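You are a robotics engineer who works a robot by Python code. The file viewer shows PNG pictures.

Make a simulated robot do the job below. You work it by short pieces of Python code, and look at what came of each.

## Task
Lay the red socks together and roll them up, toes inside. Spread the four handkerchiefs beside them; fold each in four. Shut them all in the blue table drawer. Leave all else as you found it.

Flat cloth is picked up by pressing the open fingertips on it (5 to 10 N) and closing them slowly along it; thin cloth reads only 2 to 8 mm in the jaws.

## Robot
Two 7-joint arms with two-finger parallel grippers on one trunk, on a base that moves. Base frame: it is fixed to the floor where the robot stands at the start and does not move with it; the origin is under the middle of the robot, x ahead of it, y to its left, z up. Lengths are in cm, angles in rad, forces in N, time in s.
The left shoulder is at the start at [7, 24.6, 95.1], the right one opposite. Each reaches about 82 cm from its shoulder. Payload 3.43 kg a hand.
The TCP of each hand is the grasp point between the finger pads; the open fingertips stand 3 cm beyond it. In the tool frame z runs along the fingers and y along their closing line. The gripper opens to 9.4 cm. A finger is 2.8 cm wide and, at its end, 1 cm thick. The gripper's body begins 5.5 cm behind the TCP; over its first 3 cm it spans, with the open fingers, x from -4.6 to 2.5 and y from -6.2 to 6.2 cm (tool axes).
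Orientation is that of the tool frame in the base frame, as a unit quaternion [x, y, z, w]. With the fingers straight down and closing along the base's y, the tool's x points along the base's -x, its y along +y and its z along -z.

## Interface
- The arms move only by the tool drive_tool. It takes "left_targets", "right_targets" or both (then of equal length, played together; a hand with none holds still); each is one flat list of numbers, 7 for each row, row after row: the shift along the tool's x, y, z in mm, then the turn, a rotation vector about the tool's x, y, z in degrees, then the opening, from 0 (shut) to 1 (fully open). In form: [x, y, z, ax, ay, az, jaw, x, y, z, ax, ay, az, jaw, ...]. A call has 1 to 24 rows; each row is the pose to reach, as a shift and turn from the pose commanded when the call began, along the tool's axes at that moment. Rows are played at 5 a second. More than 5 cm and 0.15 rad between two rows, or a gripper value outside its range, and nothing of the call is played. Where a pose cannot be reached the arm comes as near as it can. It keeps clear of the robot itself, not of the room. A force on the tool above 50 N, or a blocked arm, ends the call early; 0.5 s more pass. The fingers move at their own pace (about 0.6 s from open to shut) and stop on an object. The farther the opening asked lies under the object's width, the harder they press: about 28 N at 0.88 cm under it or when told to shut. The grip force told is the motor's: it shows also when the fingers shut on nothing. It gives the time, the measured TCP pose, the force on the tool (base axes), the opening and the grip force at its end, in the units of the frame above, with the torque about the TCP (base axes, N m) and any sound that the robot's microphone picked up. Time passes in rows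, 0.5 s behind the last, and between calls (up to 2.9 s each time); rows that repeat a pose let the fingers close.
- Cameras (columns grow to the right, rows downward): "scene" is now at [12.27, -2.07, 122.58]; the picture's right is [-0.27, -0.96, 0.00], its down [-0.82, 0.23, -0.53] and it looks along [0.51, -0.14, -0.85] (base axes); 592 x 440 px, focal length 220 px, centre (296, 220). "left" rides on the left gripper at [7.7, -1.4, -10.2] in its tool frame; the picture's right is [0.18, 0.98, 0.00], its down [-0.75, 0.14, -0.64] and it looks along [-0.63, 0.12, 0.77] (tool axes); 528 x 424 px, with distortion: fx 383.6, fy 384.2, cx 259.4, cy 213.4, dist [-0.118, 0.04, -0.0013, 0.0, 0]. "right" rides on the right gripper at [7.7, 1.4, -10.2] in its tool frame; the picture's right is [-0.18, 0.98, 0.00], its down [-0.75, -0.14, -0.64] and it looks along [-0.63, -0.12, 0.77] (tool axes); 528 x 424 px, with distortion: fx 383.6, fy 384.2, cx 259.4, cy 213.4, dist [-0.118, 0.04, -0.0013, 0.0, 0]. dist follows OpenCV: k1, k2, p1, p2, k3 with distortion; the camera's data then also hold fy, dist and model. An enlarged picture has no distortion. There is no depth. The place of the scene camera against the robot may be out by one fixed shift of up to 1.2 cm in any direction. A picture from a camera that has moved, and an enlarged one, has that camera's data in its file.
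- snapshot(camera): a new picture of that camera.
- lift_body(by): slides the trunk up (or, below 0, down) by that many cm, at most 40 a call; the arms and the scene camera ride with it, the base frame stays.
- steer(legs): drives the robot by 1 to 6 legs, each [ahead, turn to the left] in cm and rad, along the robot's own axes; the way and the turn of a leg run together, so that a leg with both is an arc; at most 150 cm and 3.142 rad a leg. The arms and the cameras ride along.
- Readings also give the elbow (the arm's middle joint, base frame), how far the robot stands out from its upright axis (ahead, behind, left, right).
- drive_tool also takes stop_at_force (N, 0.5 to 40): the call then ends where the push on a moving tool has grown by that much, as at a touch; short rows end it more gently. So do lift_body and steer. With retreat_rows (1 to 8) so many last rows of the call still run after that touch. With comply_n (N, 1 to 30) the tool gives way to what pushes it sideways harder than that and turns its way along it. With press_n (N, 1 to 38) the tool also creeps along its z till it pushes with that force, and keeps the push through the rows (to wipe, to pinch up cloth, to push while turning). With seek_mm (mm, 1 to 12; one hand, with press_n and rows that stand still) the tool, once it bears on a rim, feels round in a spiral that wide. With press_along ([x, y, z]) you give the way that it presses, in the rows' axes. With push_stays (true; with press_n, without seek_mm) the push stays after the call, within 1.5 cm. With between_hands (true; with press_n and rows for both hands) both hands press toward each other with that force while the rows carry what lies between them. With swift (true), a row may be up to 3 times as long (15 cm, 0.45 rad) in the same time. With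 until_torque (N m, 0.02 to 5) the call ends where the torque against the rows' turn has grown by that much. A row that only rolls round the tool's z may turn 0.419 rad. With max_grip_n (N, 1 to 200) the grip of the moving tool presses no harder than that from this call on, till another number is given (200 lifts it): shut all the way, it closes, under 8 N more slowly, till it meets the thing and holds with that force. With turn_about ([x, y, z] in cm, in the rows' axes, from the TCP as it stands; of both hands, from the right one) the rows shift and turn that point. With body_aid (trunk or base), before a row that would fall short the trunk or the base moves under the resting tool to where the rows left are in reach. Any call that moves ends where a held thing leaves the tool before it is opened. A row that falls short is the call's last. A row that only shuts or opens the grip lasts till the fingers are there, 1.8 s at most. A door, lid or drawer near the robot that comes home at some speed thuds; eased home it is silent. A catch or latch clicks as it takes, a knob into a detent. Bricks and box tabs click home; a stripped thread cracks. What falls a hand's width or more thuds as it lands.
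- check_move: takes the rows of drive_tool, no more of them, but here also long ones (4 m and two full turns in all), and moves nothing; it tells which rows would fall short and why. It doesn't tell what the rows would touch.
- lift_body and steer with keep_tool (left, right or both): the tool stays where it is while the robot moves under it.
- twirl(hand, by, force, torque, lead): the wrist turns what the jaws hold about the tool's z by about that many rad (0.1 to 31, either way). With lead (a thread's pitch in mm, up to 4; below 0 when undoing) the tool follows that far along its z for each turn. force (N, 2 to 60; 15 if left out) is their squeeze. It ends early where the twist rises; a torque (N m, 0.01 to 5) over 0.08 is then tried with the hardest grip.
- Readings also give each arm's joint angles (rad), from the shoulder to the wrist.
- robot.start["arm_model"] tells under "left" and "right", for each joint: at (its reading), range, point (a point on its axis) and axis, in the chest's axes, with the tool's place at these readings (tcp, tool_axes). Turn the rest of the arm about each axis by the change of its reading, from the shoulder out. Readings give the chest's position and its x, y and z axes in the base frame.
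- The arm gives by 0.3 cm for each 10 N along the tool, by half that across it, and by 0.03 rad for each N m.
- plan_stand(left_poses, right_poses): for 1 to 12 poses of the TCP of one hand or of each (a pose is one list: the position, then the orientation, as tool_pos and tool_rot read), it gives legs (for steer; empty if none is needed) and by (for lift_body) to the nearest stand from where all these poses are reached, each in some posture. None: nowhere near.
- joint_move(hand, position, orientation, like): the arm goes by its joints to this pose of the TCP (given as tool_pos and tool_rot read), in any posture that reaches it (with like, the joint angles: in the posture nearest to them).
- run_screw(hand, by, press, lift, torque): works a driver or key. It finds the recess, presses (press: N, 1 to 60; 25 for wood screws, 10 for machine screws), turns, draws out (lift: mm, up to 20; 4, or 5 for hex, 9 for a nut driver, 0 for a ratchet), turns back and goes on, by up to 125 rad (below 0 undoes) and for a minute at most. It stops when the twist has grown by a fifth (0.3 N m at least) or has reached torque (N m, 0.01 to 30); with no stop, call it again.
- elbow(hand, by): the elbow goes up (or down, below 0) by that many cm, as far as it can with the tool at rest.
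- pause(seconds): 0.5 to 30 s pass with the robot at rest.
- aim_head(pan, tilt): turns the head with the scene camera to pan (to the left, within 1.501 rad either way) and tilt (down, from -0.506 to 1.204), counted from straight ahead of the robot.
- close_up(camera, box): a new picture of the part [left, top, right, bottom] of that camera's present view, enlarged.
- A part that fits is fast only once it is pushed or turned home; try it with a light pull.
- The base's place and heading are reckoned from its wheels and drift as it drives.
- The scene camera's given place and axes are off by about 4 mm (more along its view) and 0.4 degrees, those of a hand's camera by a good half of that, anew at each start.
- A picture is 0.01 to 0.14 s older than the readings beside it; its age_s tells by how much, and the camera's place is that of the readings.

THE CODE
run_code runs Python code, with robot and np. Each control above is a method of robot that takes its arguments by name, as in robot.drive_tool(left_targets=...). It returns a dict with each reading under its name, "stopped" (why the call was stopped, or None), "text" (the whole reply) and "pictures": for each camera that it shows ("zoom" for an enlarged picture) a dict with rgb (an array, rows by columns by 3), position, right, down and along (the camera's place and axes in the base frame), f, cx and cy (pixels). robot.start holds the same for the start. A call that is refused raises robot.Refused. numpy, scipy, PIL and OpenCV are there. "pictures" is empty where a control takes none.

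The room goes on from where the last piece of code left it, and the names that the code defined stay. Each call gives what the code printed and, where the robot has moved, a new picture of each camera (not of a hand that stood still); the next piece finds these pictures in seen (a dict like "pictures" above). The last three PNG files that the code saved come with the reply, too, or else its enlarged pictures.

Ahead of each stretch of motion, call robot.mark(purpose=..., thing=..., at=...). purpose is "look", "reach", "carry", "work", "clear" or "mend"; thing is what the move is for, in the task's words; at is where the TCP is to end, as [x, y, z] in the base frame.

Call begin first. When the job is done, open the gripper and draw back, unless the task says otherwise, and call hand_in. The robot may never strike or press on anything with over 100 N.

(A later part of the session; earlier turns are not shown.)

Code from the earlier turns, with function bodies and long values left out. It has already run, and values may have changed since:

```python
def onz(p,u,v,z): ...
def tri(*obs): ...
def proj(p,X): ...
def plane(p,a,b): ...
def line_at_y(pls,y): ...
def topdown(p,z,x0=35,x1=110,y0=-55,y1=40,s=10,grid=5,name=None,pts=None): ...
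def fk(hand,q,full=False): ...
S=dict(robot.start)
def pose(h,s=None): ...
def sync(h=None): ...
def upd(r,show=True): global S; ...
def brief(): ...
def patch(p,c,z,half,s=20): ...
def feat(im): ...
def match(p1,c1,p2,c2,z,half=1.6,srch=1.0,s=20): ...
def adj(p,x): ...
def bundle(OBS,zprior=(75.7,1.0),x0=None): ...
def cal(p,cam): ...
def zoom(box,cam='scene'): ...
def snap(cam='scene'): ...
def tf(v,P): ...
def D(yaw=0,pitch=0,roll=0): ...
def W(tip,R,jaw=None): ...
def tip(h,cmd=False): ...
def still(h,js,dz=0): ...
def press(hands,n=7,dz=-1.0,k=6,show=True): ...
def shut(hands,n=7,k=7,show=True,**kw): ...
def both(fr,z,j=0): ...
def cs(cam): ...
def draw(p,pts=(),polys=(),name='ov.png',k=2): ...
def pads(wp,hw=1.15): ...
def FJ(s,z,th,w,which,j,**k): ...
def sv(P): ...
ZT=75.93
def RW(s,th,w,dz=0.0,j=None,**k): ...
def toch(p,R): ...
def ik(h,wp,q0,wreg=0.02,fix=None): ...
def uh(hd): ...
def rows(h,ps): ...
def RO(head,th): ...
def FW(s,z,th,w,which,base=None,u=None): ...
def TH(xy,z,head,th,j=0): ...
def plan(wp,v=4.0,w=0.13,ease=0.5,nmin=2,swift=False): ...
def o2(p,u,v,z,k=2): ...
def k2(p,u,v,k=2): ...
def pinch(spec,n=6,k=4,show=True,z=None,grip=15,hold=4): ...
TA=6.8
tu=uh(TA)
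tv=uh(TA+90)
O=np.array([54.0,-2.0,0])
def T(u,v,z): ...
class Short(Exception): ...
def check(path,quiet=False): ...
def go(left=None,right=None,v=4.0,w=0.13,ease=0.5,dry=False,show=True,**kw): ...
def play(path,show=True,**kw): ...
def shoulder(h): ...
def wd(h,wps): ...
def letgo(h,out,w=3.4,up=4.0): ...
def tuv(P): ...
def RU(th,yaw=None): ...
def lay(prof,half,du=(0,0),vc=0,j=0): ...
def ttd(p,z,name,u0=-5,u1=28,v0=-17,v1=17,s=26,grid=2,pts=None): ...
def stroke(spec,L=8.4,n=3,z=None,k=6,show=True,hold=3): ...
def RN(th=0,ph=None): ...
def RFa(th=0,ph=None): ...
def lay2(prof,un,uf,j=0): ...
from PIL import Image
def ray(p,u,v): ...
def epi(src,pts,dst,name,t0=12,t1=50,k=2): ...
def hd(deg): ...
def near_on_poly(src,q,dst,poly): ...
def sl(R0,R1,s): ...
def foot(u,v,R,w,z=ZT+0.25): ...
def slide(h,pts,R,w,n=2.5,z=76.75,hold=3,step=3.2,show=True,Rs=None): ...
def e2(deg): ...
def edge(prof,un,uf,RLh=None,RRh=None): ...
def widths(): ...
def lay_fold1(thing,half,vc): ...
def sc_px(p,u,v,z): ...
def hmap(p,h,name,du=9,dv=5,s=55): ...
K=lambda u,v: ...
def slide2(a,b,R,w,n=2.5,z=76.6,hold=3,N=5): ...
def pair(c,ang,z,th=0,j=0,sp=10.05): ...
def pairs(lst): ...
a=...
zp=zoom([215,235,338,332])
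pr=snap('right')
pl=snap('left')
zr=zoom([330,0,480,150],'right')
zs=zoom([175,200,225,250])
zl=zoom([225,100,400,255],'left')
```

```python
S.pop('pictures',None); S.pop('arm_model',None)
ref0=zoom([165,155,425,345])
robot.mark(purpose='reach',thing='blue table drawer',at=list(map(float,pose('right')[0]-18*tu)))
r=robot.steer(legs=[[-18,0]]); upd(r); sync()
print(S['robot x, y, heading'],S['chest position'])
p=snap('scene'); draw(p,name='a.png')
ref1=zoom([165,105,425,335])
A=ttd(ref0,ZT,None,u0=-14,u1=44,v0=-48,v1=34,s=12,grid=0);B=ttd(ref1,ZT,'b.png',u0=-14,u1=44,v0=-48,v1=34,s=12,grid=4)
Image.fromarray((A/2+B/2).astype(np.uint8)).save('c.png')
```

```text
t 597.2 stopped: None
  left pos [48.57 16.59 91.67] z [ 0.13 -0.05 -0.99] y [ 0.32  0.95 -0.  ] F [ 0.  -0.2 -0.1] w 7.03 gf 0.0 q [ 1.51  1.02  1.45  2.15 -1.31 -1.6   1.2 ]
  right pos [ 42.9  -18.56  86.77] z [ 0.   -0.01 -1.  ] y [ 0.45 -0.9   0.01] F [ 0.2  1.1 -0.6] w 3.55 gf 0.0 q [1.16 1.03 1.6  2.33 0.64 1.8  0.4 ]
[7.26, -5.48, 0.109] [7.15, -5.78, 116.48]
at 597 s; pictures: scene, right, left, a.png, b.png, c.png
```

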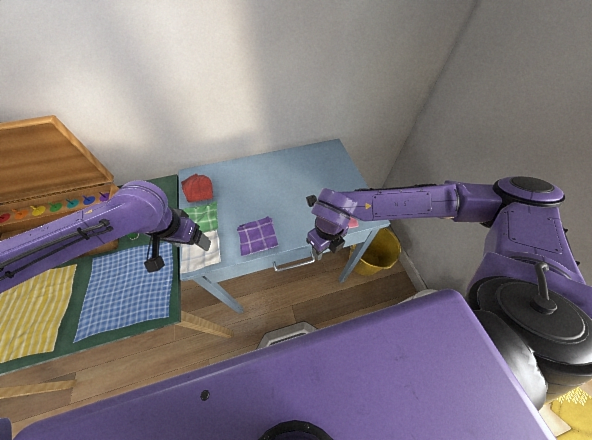

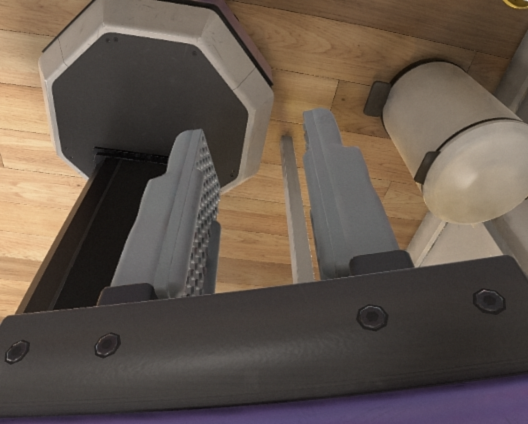

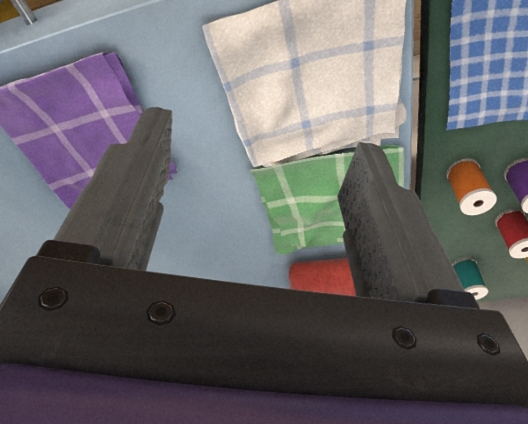

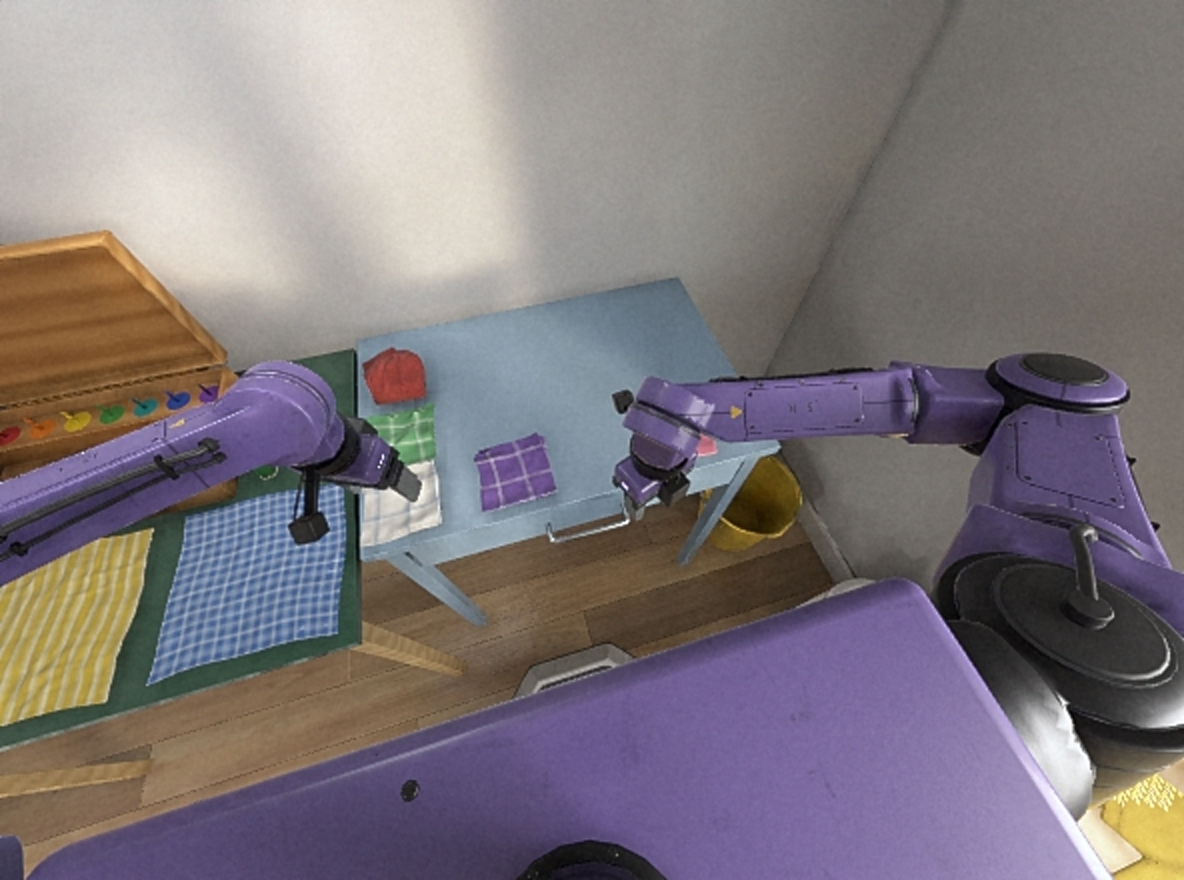

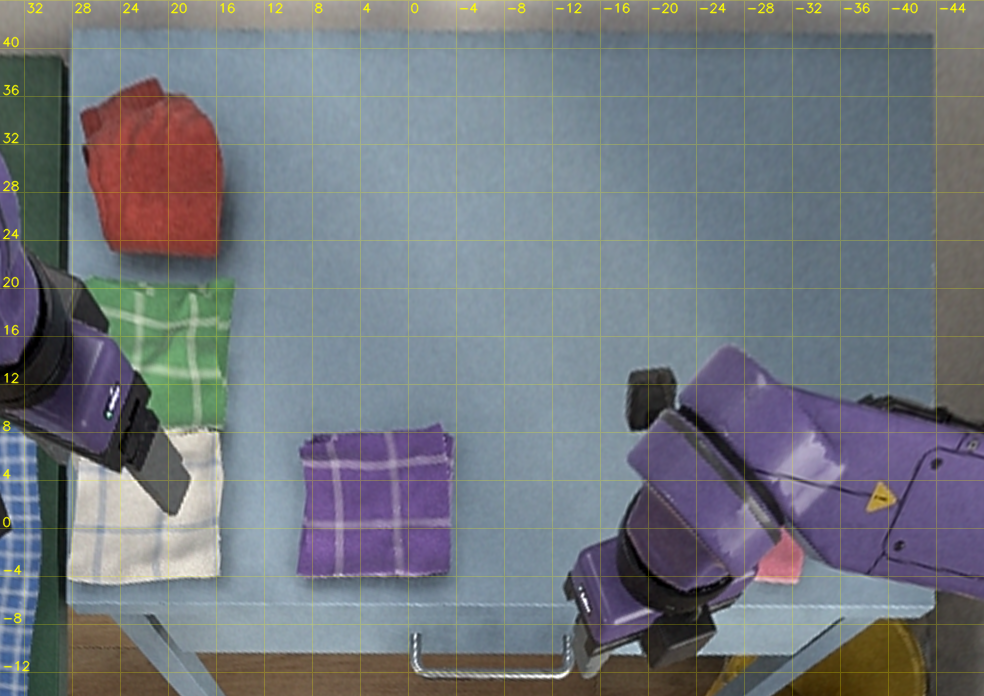

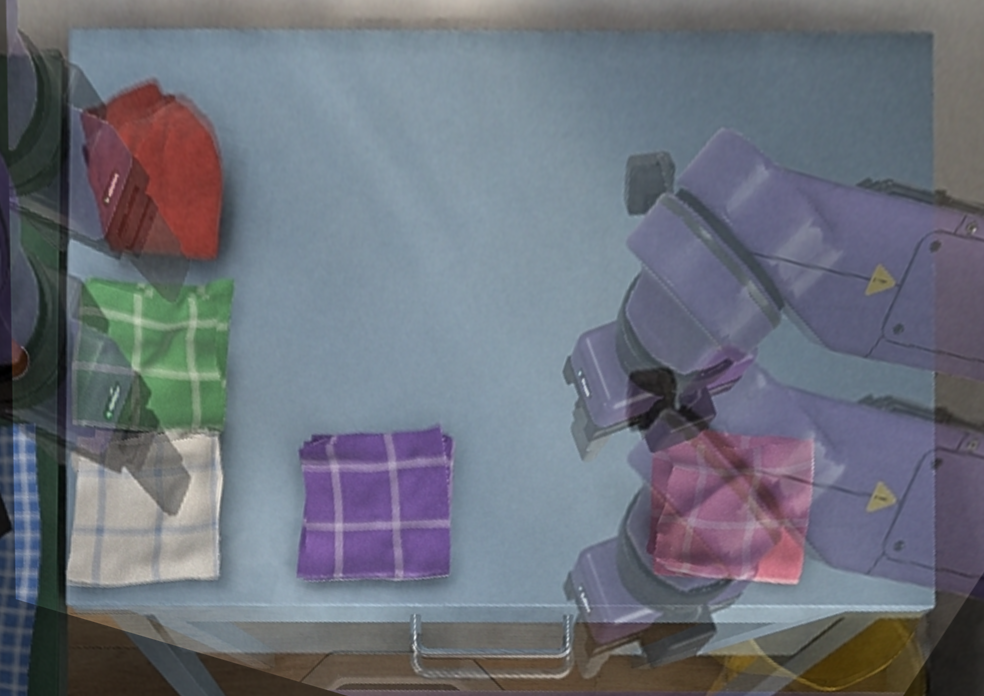

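```python
zh=zoom([255,235,335,295]); draw(zh,name='a.png')
zf=zoom([175,235,275,310]); draw(zf,name='b.png')
zg=zoom([320,200,400,260]); draw(zg,name='c.png')
```

```text
at 597 s; pictures: a.png, b.png, c.png
```

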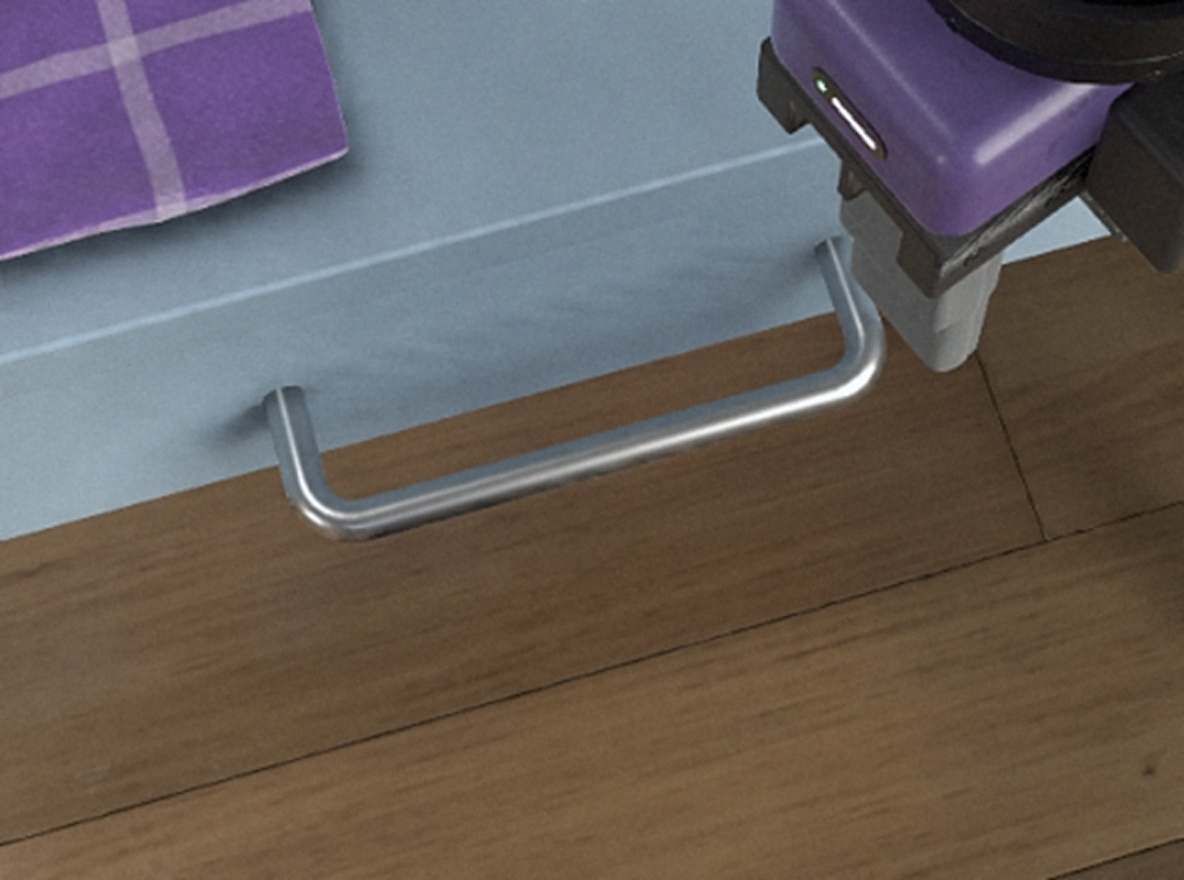

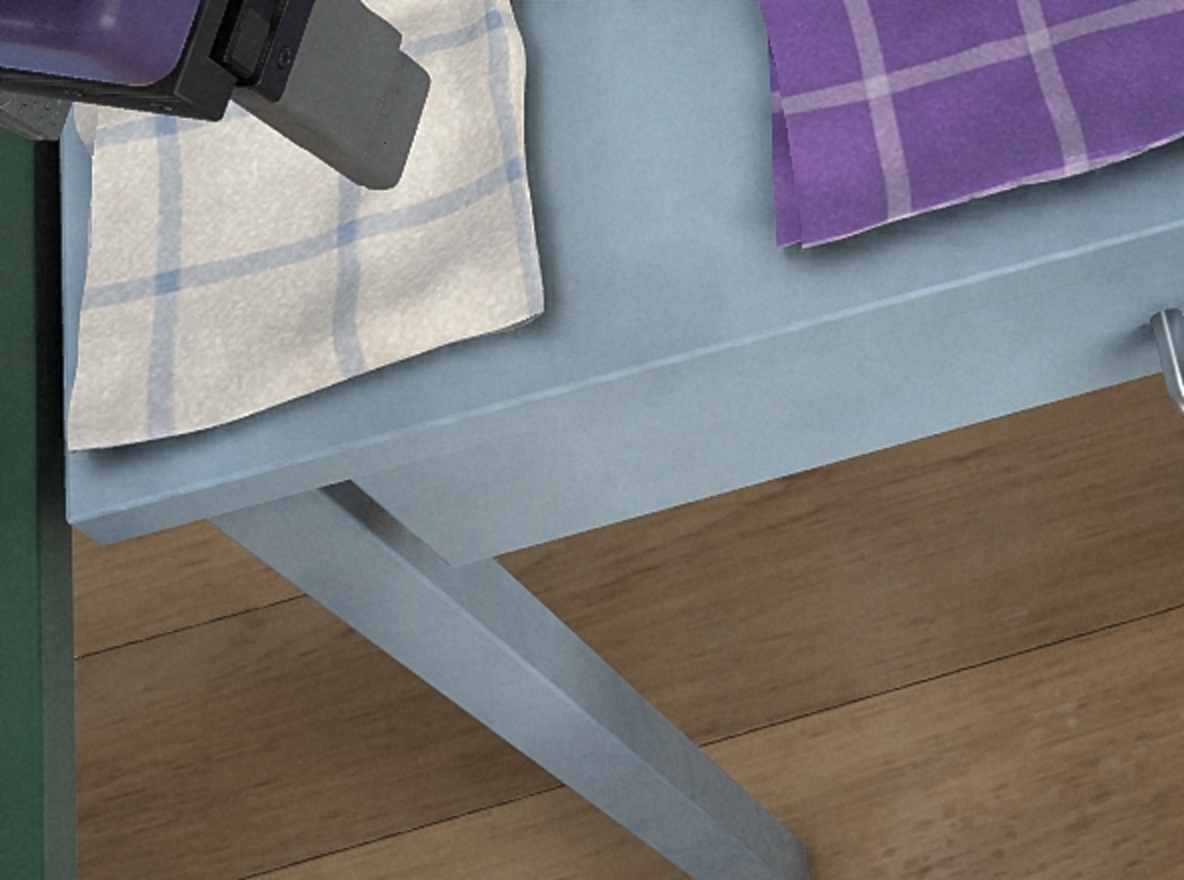

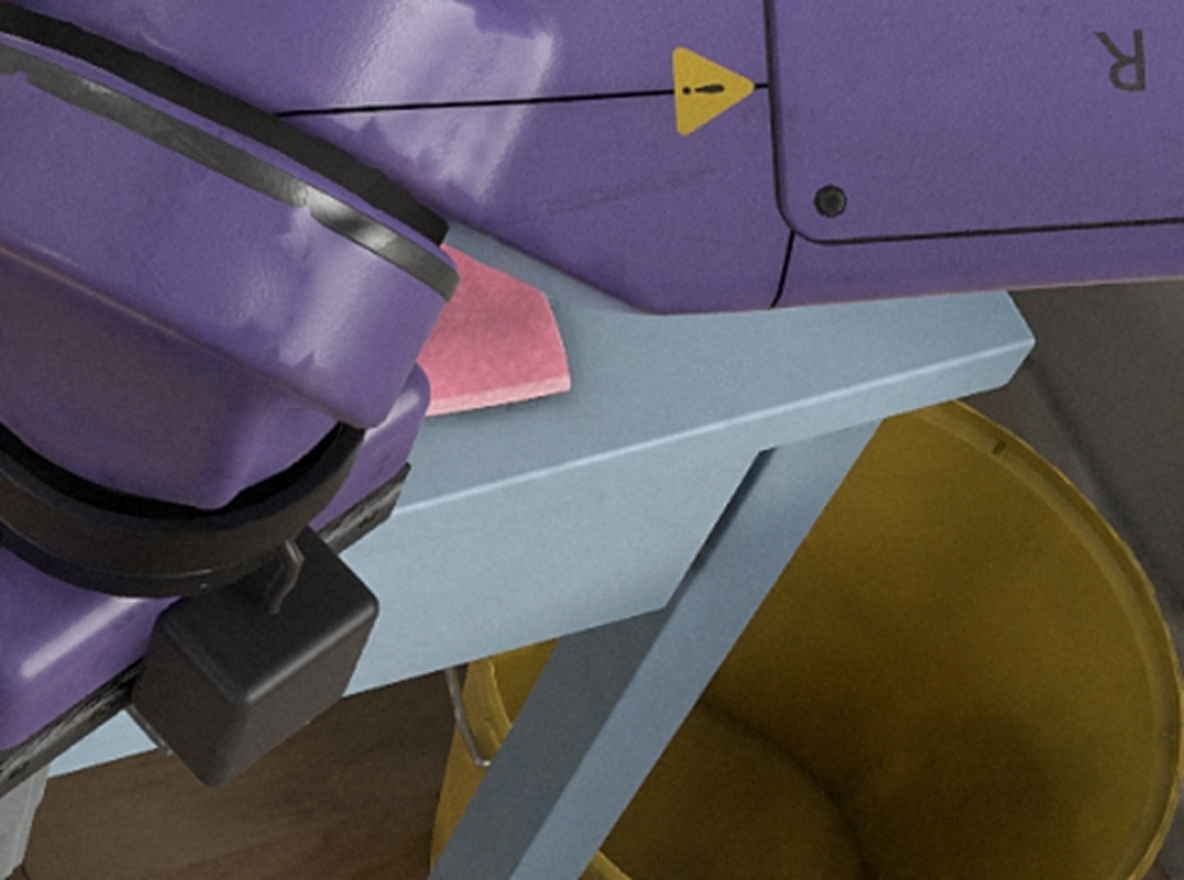

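```python
for nm,a,b in [('postL',(690,718),(283,394)),('postR',(1070,598),(833,246)),('cornerL',(715,829),(317,533)),('cornerR',(1100,703),(880,374))]:
    X,e=tri(k2(zp,*a),k2(zh,*b));print(nm,np.round(tuv(X),2),e)
def onu(p,x,y,u):
    _,a,b=k2(p,x,y);o,d=ray(p,a,b);t=(u-(o-O)@tu)/(d@tu);return tuv(o+d*t)
for u_ in (-5.9,-5.0):
    print(u_,onu(zf,450,566,u_),onu(zf,350,481,u_),onu(zg,665,608,u_),onu(zg,760,452,u_))
print(onu(zf,72,522,-6.5),onu(zf,105,543,-6.5),onu(zg,1033,342,-6.5),onu(zg,1006,383,-6.5))
print(tuv(np.array(zh['position'])),tuv(shoulder('left')),tuv(shoulder('right')))
print(tuv(o2(zh,420,252,ZT)),tuv(o2(zf,640,372,ZT)),tuv(o2(zg,700,427,ZT)))
print('purple near',tuv(o2(zh,170,218,ZT+0.5)),tuv(o2(zh,345,155,ZT+0.5)),tuv(o2(zf,803,248,ZT+0.5)))
print('white near',tuv(o2(zf,70,450,ZT+0.5)),tuv(o2(zf,350,376,ZT+0.5)),tuv(o2(zf,541,318,ZT+0.5)))
print('pink near',tuv(o2(zg,570,389,ZT+0.5)),tuv(o2(zg,430,414,ZT+0.5)))
```

```text
postL [-6.32 -0.72 69.14] [0.0, 0.0]
postR [ -6.18 -14.87  68.47] [0.02, 0.02]
cornerL [-9.92 -0.65 69.17] [0.03, 0.03]
cornerR [ -9.8  -14.71  68.72] [0.11, 0.11]
-5.9 [-5.9  22.28 63.87] [-5.9  22.26 72.54] [ -5.9  -38.19  62.84] [ -5.9  -38.15  71.9 ]
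-5.0 [-5.   22.97 61.42] [-5.   22.96 70.36] [ -5.   -39.36  60.36] [ -5.   -39.32  69.7 ]
[-6.5  28.12 76.31] [-6.5  28.12 74.35] [ -6.5  -44.04  75.53] [ -6.5  -44.13  73.46]
[-35.16  -0.34 143.49] [-39.75  26.36 116.48] [-40.2  -22.9  116.49]
[-6.56 -4.43 75.93] [-6.47 13.4  75.93] [ -6.52 -34.96  75.93]
purple near [-4.39  0.79 76.43] [-4.   -3.37 76.43] [-4.39  8.5  76.43]
white near [-4.55 28.08 76.43] [-4.58 20.8  76.43] [-4.39 15.68 76.43]
pink near [ -4.9  -32.18  76.43] [ -4.59 -28.69  76.43]
at 597 s; pictures: none, as the robot has not moved
```

```python
Rh=RU(-30); ah=Rh.apply([0,0,1]); BAR=T(-9.85,-8.2,68.95); tH=BAR+1.7*ah
wp=[W(T(-14,-12,81),D(TA-120,0,12),3.0/9.4),W(tH-7*ah,Rh,2.5/9.4),W(tH-3.5*ah,Rh,2.5/9.4)]
full=wp+[W(tH,Rh,2.5/9.4),W(tH-22*tu,Rh,2.5/9.4)]
print(wd('right',full)); r=go(right=full,dry=True)
if r['ok']:
    robot.mark(purpose='reach',thing='blue table drawer',at=list(map(float,full[-2][0])))
    go(right=wp,v=[4,3.5,2],w=0.15)
    pr=snap('right'); draw(pr,pts=[BAR+tv*d for d in (-5,-2.5,0,2.5,5)],name='a.png')
```

```text
[29.39 32.66 35.81 39.01 33.42]
21 rows: every row is in reach
t 600.6 stopped: None
  left pos [48.68 16.62 91.6 ] z [ 0.13 -0.05 -0.99] y [ 0.32  0.95 -0.  ] F [ 0.4 -0.3 -0.4] w 7.03 gf 0.1 q [ 1.51  1.02  1.45  2.15 -1.31 -1.6   1.2 ]
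  right pos [ 42.89 -11.58  73.13] z [ 0.5   0.06 -0.87] y [0.86 0.11 0.5 ] F [-0.5  0.7 -1.9] w 2.55 gf 0.1 q [ 1.18  0.6   0.99  2.12 -0.18  1.55 -0.06]
at 601 s; pictures: scene, right, a.png
```

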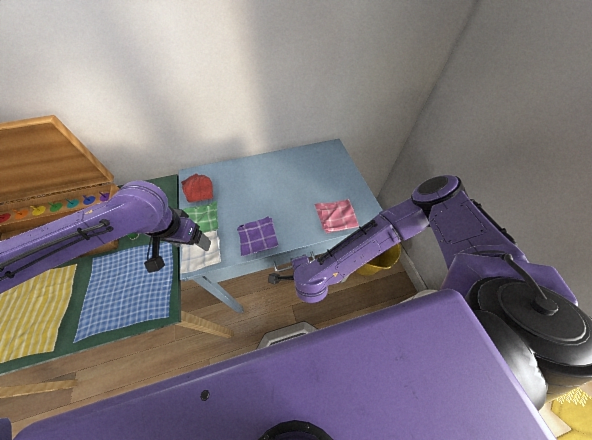

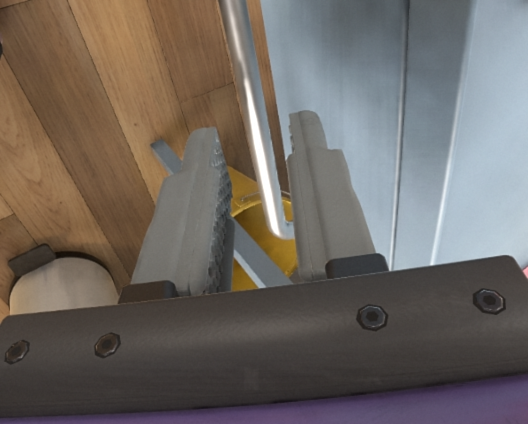

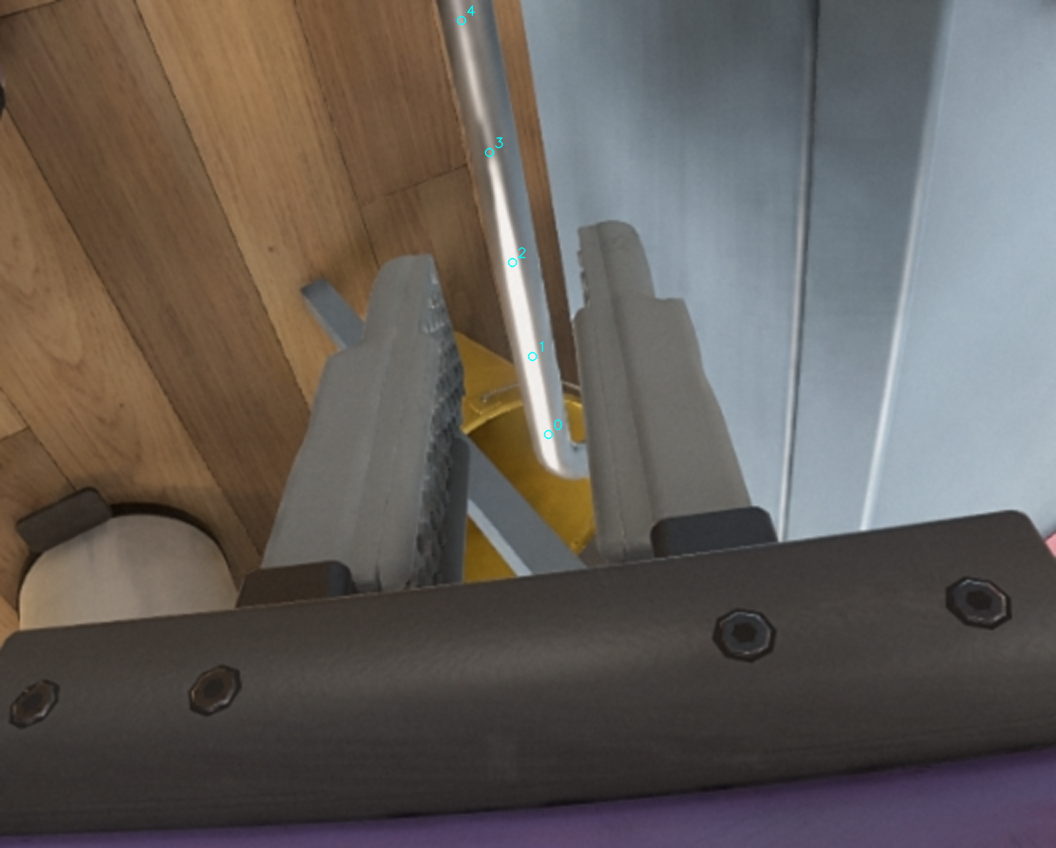

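```python
go(right=[W(tH,Rh,2.5/9.4)],v=[1.5],show=False)
play({'right':[W(tH,Rh,0.0)]*3},max_grip_n=40)
if 0.4<widths()[1]<1.3:
    robot.mark(purpose='work',thing='blue table drawer',at=list(map(float,W(tH-22*tu,Rh)[0])))
    ds=[0.4,1.2,2.5,4.3,6.5,9,11.5,14,16.3,18.3,20,21.2,22]
    play({'right':[W(tH-d*tu,Rh,0.0) for d in ds]},comply_n=10)
    print(tuv(tip('right')))
    zd=zoom([180,215,400,345]); draw(zd,name='a.png')
```

```text
t 602.8 stopped: None
  left pos [48.68 16.63 91.6 ] z [ 0.13 -0.05 -0.99] y [ 0.32  0.95 -0.  ] F [ 0.3 -0.4 -0.4] w 7.03 gf 0.1 q [ 1.51  1.02  1.45  2.15 -1.31 -1.59  1.2 ]
  right pos [ 44.66 -11.37  70.08] z [ 0.5   0.06 -0.87] y [0.86 0.1  0.5 ] F [-0.7  1.4 -1.1] w 0.96 gf 27.7 q [ 1.13  0.57  1.    2.   -0.16  1.45 -0.03]
!! off right [0.68 0.2  0.07] 0.01466622244929171
t 606.0 stopped: None
  left pos [48.81 16.72 91.52] z [ 0.13 -0.05 -0.99] y [ 0.32  0.95 -0.  ] F [ 0.3 -0.2 -0.7] w 7.03 gf 0.0 q [ 1.51  1.02  1.45  2.15 -1.31 -1.59  1.2 ]
  right pos [ 23.38 -13.79  70.15] z [ 0.51  0.06 -0.86] y [0.85 0.1  0.51] F [13.7  6.4  1.7] w 0.96 gf 28.1 q [ 0.95  0.28  0.63  2.21 -0.71  2.13  0.15]
[-30.26  -8.08  67.57]
at 606 s; pictures: scene, right, a.png
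```

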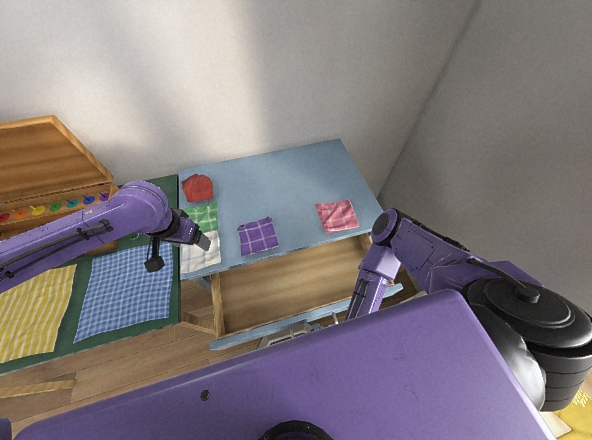

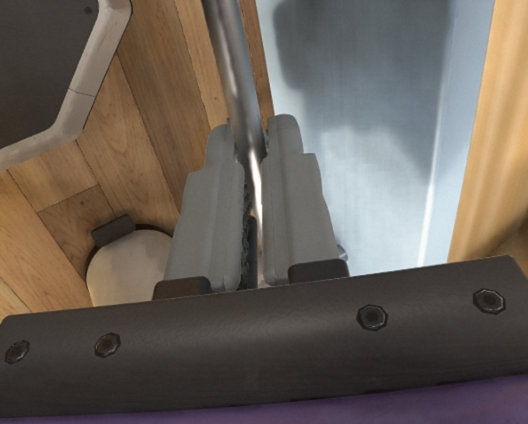

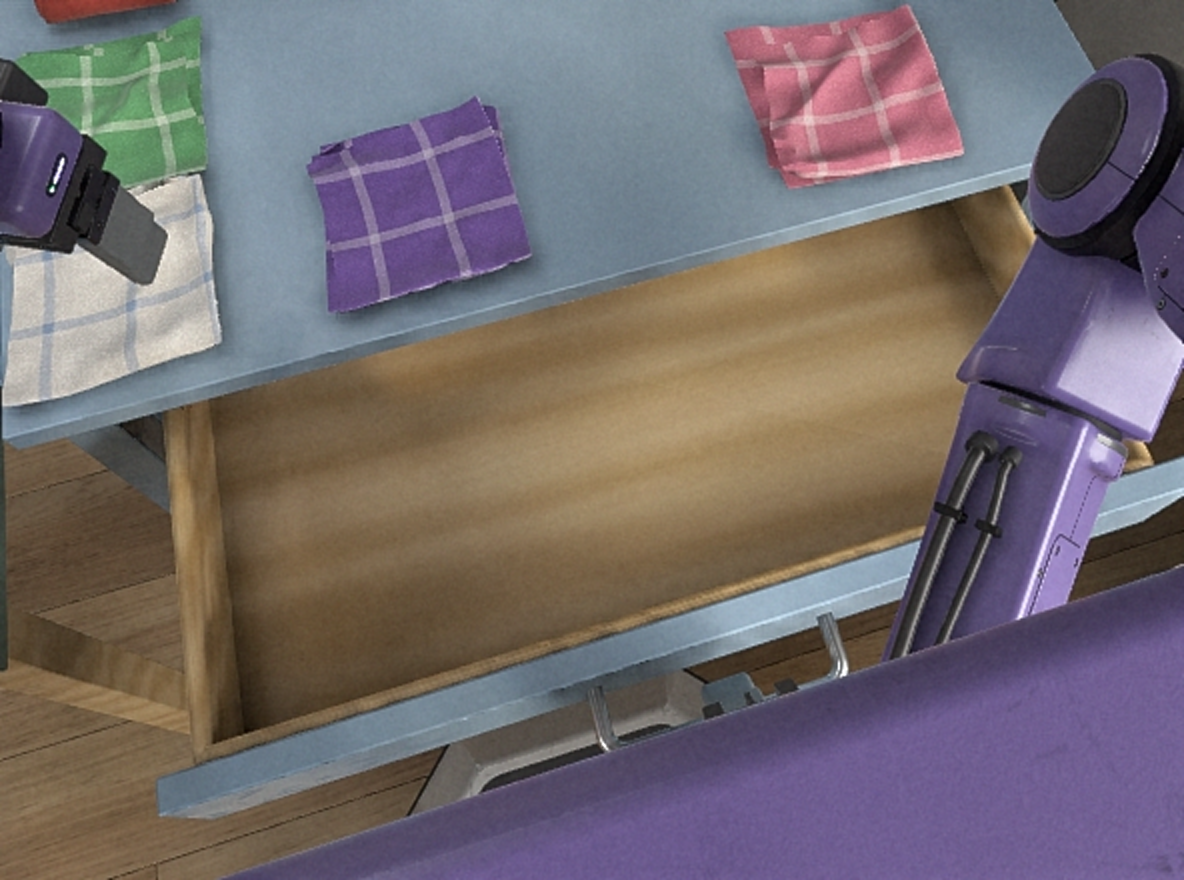

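```python
def onv(p,x,y,v):
    _,a,b=k2(p,x,y);o,d=ray(p,a,b);t=(v-(o-O)@tv)/(d@tv);return tuv(o+d*t)
print('front panel top corners',tuv(o2(zd,160,777,73.6)),tuv(o2(zd,162,812,73.6)),'bottom-left',onu(zd,208,818,-27.6))
for z in (73,72,71,70): print(z,'left wall top outer',tuv(o2(zd,190,748,z)),'inner',tuv(o2(zd,208,745,z)),'front inner',tuv(o2(zd,600,628,z)),'right',tuv(o2(zd,1005,186,z)),tuv(o2(zd,1154,462,z)))
for v in (19.5,19,18.5,18,17.5): print(v,onv(zd,208,745,v),onv(zd,243,733,v),onv(zd,208,402,v))
for z in (66.5,65.5,64.5): print(z,'floor left',tuv(o2(zd,243,733,z)),tuv(o2(zd,208,402,z)),'floor right',tuv(o2(zd,950,205,z)),tuv(o2(zd,1000,297,z)))
print(S['text'])
```

```text
front panel top corners [-25.71  21.96  73.6 ] [-27.33  22.    73.6 ] bottom-left [-27.6   21.81  66.54]
73 left wall top outer [-24.73  20.52  73.  ] inner [-24.85  19.6   73.  ] front inner [-25.2   -1.79  73.  ] right [ -6.38 -35.48  73.  ] [-25.72 -35.78  73.  ]
72 left wall top outer [-24.58  20.82  72.  ] inner [-24.71  19.88  72.  ] front inner [-25.07  -1.81  72.  ] right [ -5.98 -35.98  72.  ] [-25.59 -36.28  72.  ]
71 left wall top outer [-24.44  21.11  71.  ] inner [-24.57  20.16  71.  ] front inner [-24.93  -1.83  71.  ] right [ -5.58 -36.47  71.  ] [-25.47 -36.79  71.  ]
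70 left wall top outer [-24.3   21.41  70.  ] inner [-24.43  20.44  70.  ] front inner [-24.8   -1.86  70.  ] right [ -5.18 -36.97  70.  ] [-25.34 -37.29  70.  ]
19.5 [-24.9   19.5   73.34] [-23.85  19.5   66.19] [-3.17 19.5  65.49]
19 [-25.15  19.    75.12] [-24.12  19.    68.15] [-3.97 19.   67.46]
18.5 [-25.4   18.5   76.89] [-24.4  18.5  70.1] [-4.77 18.5  69.43]
18 [-25.65  18.    78.66] [-24.68  18.    72.05] [-5.56 18.   71.4 ]
17.5 [-25.9   17.5   80.44] [-24.95  17.5   74.01] [-6.36 17.5  73.37]
66.5 floor left [-23.89  19.42  66.5 ] [-3.58 19.24 66.5 ] floor right [ -4.06 -34.18  66.5 ] [-11.64 -34.52  66.5 ]
65.5 floor left [-23.75  19.68  65.5 ] [-3.18 19.5  65.5 ] floor right [ -3.66 -34.62  65.5 ] [-11.34 -34.96  65.5 ]
64.5 floor left [-23.61  19.93  64.5 ] [-2.77 19.75 64.5 ] floor right [ -3.27 -35.06  64.5 ] [-11.04 -35.41  64.5 ]
clock: 606.0
left_tool_pos: [48.81, 16.72, 91.52]
left_tool_rot: [0.16, 0.985, -0.013, 0.067]
left_force: [0.3, -0.2, -0.7]
left_wrist_torque: [0.01, 0.01, 0.0]
left_grip_width: 7.03
left_finger_force: 0.0
left_joint angles: [1.511, 1.016, 1.447, 2.145, -1.309, -1.595, 1.196]
left_elbow: [26.6, 44.3, 115.1]
right_tool_pos: [23.38, -13.79, 70.15]
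right_tool_rot: [0.639, 0.721, 0.199, 0.176]
right_force: [13.7, 6.4, 1.7]
right_wrist_torque: [-0.19, -0.45, -0.03]
right_grip_width: 0.96
right_finger_force: 28.1
right_joint angles: [0.946, 0.284, 0.634, 2.211, -0.71, 2.126, 0.147]
right_elbow: [39.1, -33.5, 98.1]
right joints allow a turn about the tool's z of: [3.491, -2.269]
trunk travel left (down, up): [-74.5, 9.5]
robot x, y, heading: [7.26, -5.48, 0.109]
stands out: [48.0, 27.0, 54.0, 38.0]
chest position: [7.47, -5.7, 116.52]
chest axes: [[0.9939, 0.1099, -0.0017], [-0.1099, 0.9939, -0.0006], [0.0017, 0.0008, 1.0]]
head pan, tilt: [-0.276, 1.018]
at 606 s; pictures: none, as the robot has not moved
```

```python
def FW(pt,v,al,w,which='U',yaw=None):
    "waypoint from the inner tip edge of the upper/far (U) or lower/near (L) finger; al = lean toward the robot"
    R=RU(-al);y=np.cos(np.radians(al))*tu+np.sin(np.radians(al))*np.array([0,0,1.]);P=T(pt[0],v,pt[1])
    c=P-y*w/2 if which=='U' else (P+y*w/2 if which=='L' else P)
    return W(c,R,w/9.4)
t0=tip('right');R0h=pose('right')[1]
robot.mark(purpose='clear',thing='blue table drawer',at=list(map(float,T(-31,-7,78.5))))
play({'right':[W(t0,R0h,2.6/9.4)]*2},show=False,max_grip_n=15)
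vp=2.75
wp=[W(t0-4.2*ah,Rh,2.6/9.4),W(T(-31.3,-7,75.8),RU(-17),3/9.4),W(T(-25,-4,79.5),RU(-16),5/9.4),FW((-14,80),vp-1,28,8.5,'C'),FW((-0.6,77.9),vp,35,9.0)]
print(wd('right',wp))
robot.mark(purpose='reach',thing='purple handkerchief',at=list(map(float,wp[-1][0])))
go(right=wp,v=[2.5,3,4,4,2.5])
pr=snap('right'); draw(pr,pts=[T(-6.5,vp,ZT),T(-0.6,vp,ZT+0.4),T(-4.4,vp,ZT+0.4)],name='a.png')
zd=zoom([180,205,400,345]); draw(zd,name='b.png')
```

```text
[30.34 25.41 26.26 33.86 41.6 ]
14 rows: right hand would fall short: row 4, 5, 6, 7, 8, 9, 10, 11, 12 (row 4: the arm would meet the robot's body; short by 2.1 cm and 0.087 rad; another posture of the arm reaches the last pose; with body_aid the robot looks for a place from which the rows are in reach)
Traceback (most recent call last):
  File "code221", line 13, in <module>
    go(right=wp,v=[2.5,3,4,4,2.5])
    ~~^^^^^^^^^^^^^^^^^^^^^^^^^^^^
  File "code56", line 13, in go
    if not check(path,True)['ok']: raise Short('path not in reach')
                                   ^^^^^^^^^^^^^^^^^^^^^^^^^^^^^^^^
Short: path not in reach
at 608 s; pictures: scene, right
```

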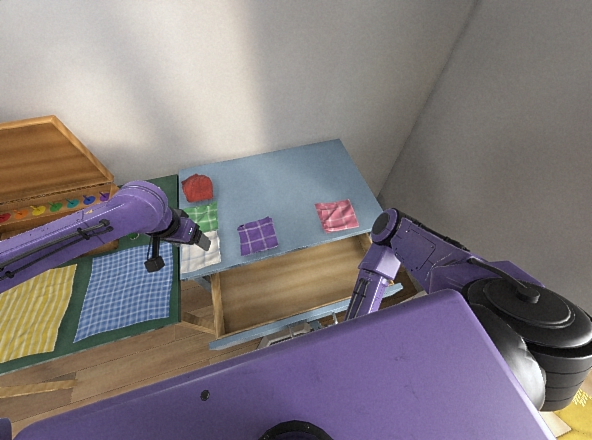

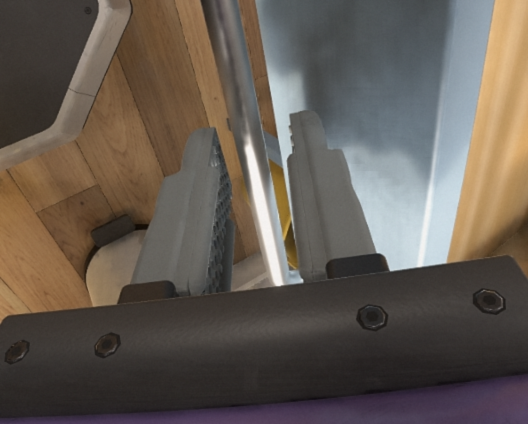

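```python
print(tuv(tip('right')),S['right_force'])
def tryp(wp,v=3):
    print(np.round(wd('right',wp),1)); return go(right=wp,v=v,dry=True)['ok']
end=[FW((-14,79.5),vp-2,24,8.5,'C'),FW((-0.6,77.9),vp,35,9.0)]
c1=[W(t0-3.6*ah,RU(-27),2.6/9.4),W(T(-31.5,-8,73),RU(-8),2.4/9.4),W(T(-30,-7.5,75),RU(8),2.4/9.4),W(T(-24,-6,75.8),RU(0),3.5/9.4)]+end
c2=[W(t0-3.6*ah,RU(-27),2.6/9.4),W(T(-31.5,-8,73),RU(-20),2.4/9.4),W(T(-30,-7.5,75.2),RU(-25),2.4/9.4),W(T(-24,-6,76),RU(-25),3.5/9.4)]+end
for c in (c1,c2): tryp(c)
```

```text
[-30.24  -8.07  67.57] [0.0, 1.0, -1.5]
[30.2 26.9 28.3 29.9 33.7 41.6]
17 rows: right hand would fall short: row 5, 6, 7, 8, 9, 10, 11, 12, 13, 14, 15, 16, 17 (row 5: the arm would meet the robot's body; short by 1.0 cm and 0.105 rad; another posture of the arm reaches the last pose; with body_aid the robot looks for a place from which the rows are in reach)
[30.2 27.3 26.4 27.5 33.7 41.6]
14 rows: right hand would fall short: row 4, 5, 6, 7, 8, 9, 10, 11, 12 (row 4: the arm would meet the robot's body; short by 2.3 cm and 0.052 rad; another posture of the arm reaches the last pose; with body_aid the robot looks for a place from which the rows are in reach)
at 608 s; pictures: scene
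```

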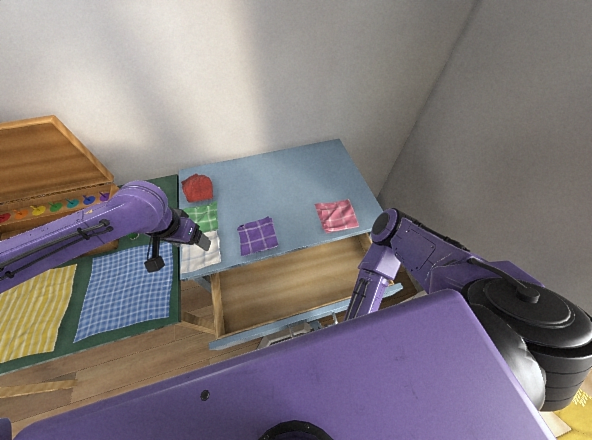

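```python
robot.mark(purpose='clear',thing='blue table drawer',at=list(map(float,W(t0-3.4*ah+[0,0,7],Rh)[0])))
go(right=[W(t0-3.4*ah,Rh,2.6/9.4)],v=2.5,show=False)
r=robot.lift_body(by=7); upd(r); sync()
print(tuv(tip('right')),tuv(tip('left')),S['chest position'])
c1=[W(T(-24,-5.5,78),RU(-24),4.5/9.4)]+end
ok=tryp(c1)
```

```text
!! off right [-0.56 -0.25  0.03] 0.015175436810795343
t 610.0 stopped: None
  left pos [48.73 16.66 98.56] z [ 0.13 -0.05 -0.99] y [ 0.32  0.95 -0.  ] F [ 0.2 -0.5 -0.5] w 7.03 gf 0.1 q [ 1.51  1.02  1.45  2.14 -1.31 -1.59  1.2 ]
  right pos [ 21.22 -14.2   80.12] z [ 0.48  0.06 -0.87] y [0.87 0.1  0.49] F [-0.6  0.6 -1.9] w 2.59 gf 0.2 q [ 0.97  0.24  0.62  2.31 -0.73  2.26  0.12]
[-32.53  -8.23  77.5 ] [-2.66 18.97 95.59] [7.34, -5.76, 123.6]
[31.7 37.8 45.9]
12 rows: every row is in reach
at 610 s; pictures: scene, right, left
```

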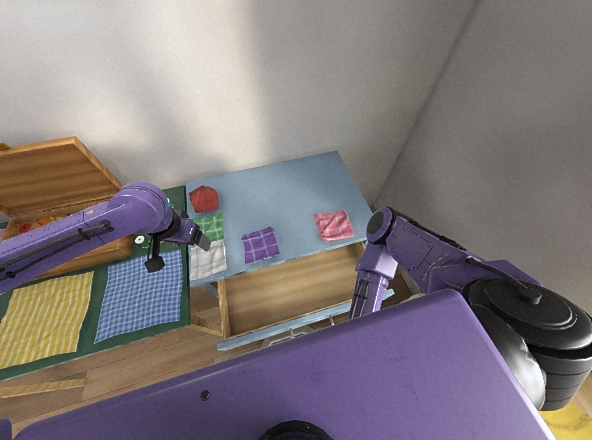

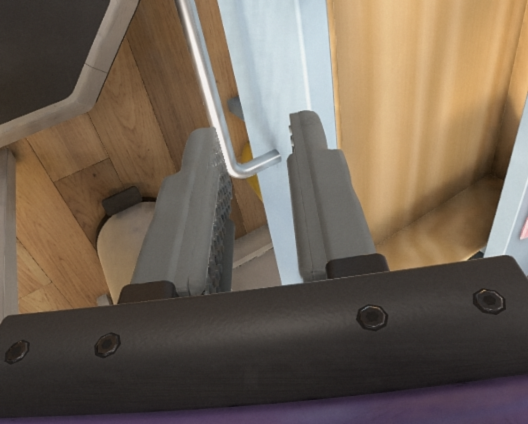

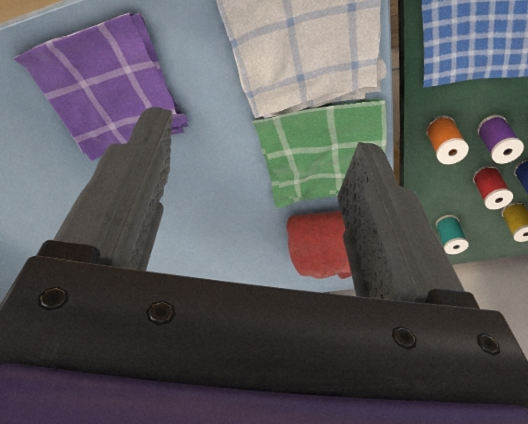

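```python
robot.mark(purpose='reach',thing='purple handkerchief',at=list(map(float,c1[-1][0])))
go(right=c1,v=[4,4,2.5])
pr=snap('right'); draw(pr,pts=[T(-6.5,vp,ZT),T(-0.6,vp,ZT+0.4),T(-4.4,vp,ZT+0.4)],name='a.png')
zd=zoom([190,205,400,350]); draw(zd,name='b.png')
def ftips(h):
    p,R=pose(h);w=S[h+'_grip_width'];return [np.round(tuv(p+R.apply([0,s*w/2,3])),2) for s in (1,-1)]
print(ftips('right'))
```

```text
t 612.5 stopped: None
  left pos [48.71 16.67 98.61] z [ 0.13 -0.05 -0.99] y [ 0.32  0.95 -0.  ] F [ 0.5 -0.1 -0.9] w 7.03 gf 0.0 q [ 1.51  1.02  1.45  2.15 -1.31 -1.6   1.2 ]
  right pos [47.64  0.12 77.63] z [ 0.56  0.07 -0.82] y [0.82 0.1  0.57] F [-0.8  0.5 -2. ] w 8.95 gf 0.1 q [ 1.04  0.24  1.17  1.69 -0.14  1.55 -0.14]
[array([-0.68,  2.89, 77.71]), array([-8.04,  2.84, 72.62])]
at 613 s; pictures: scene, right, a.png, b.png
```

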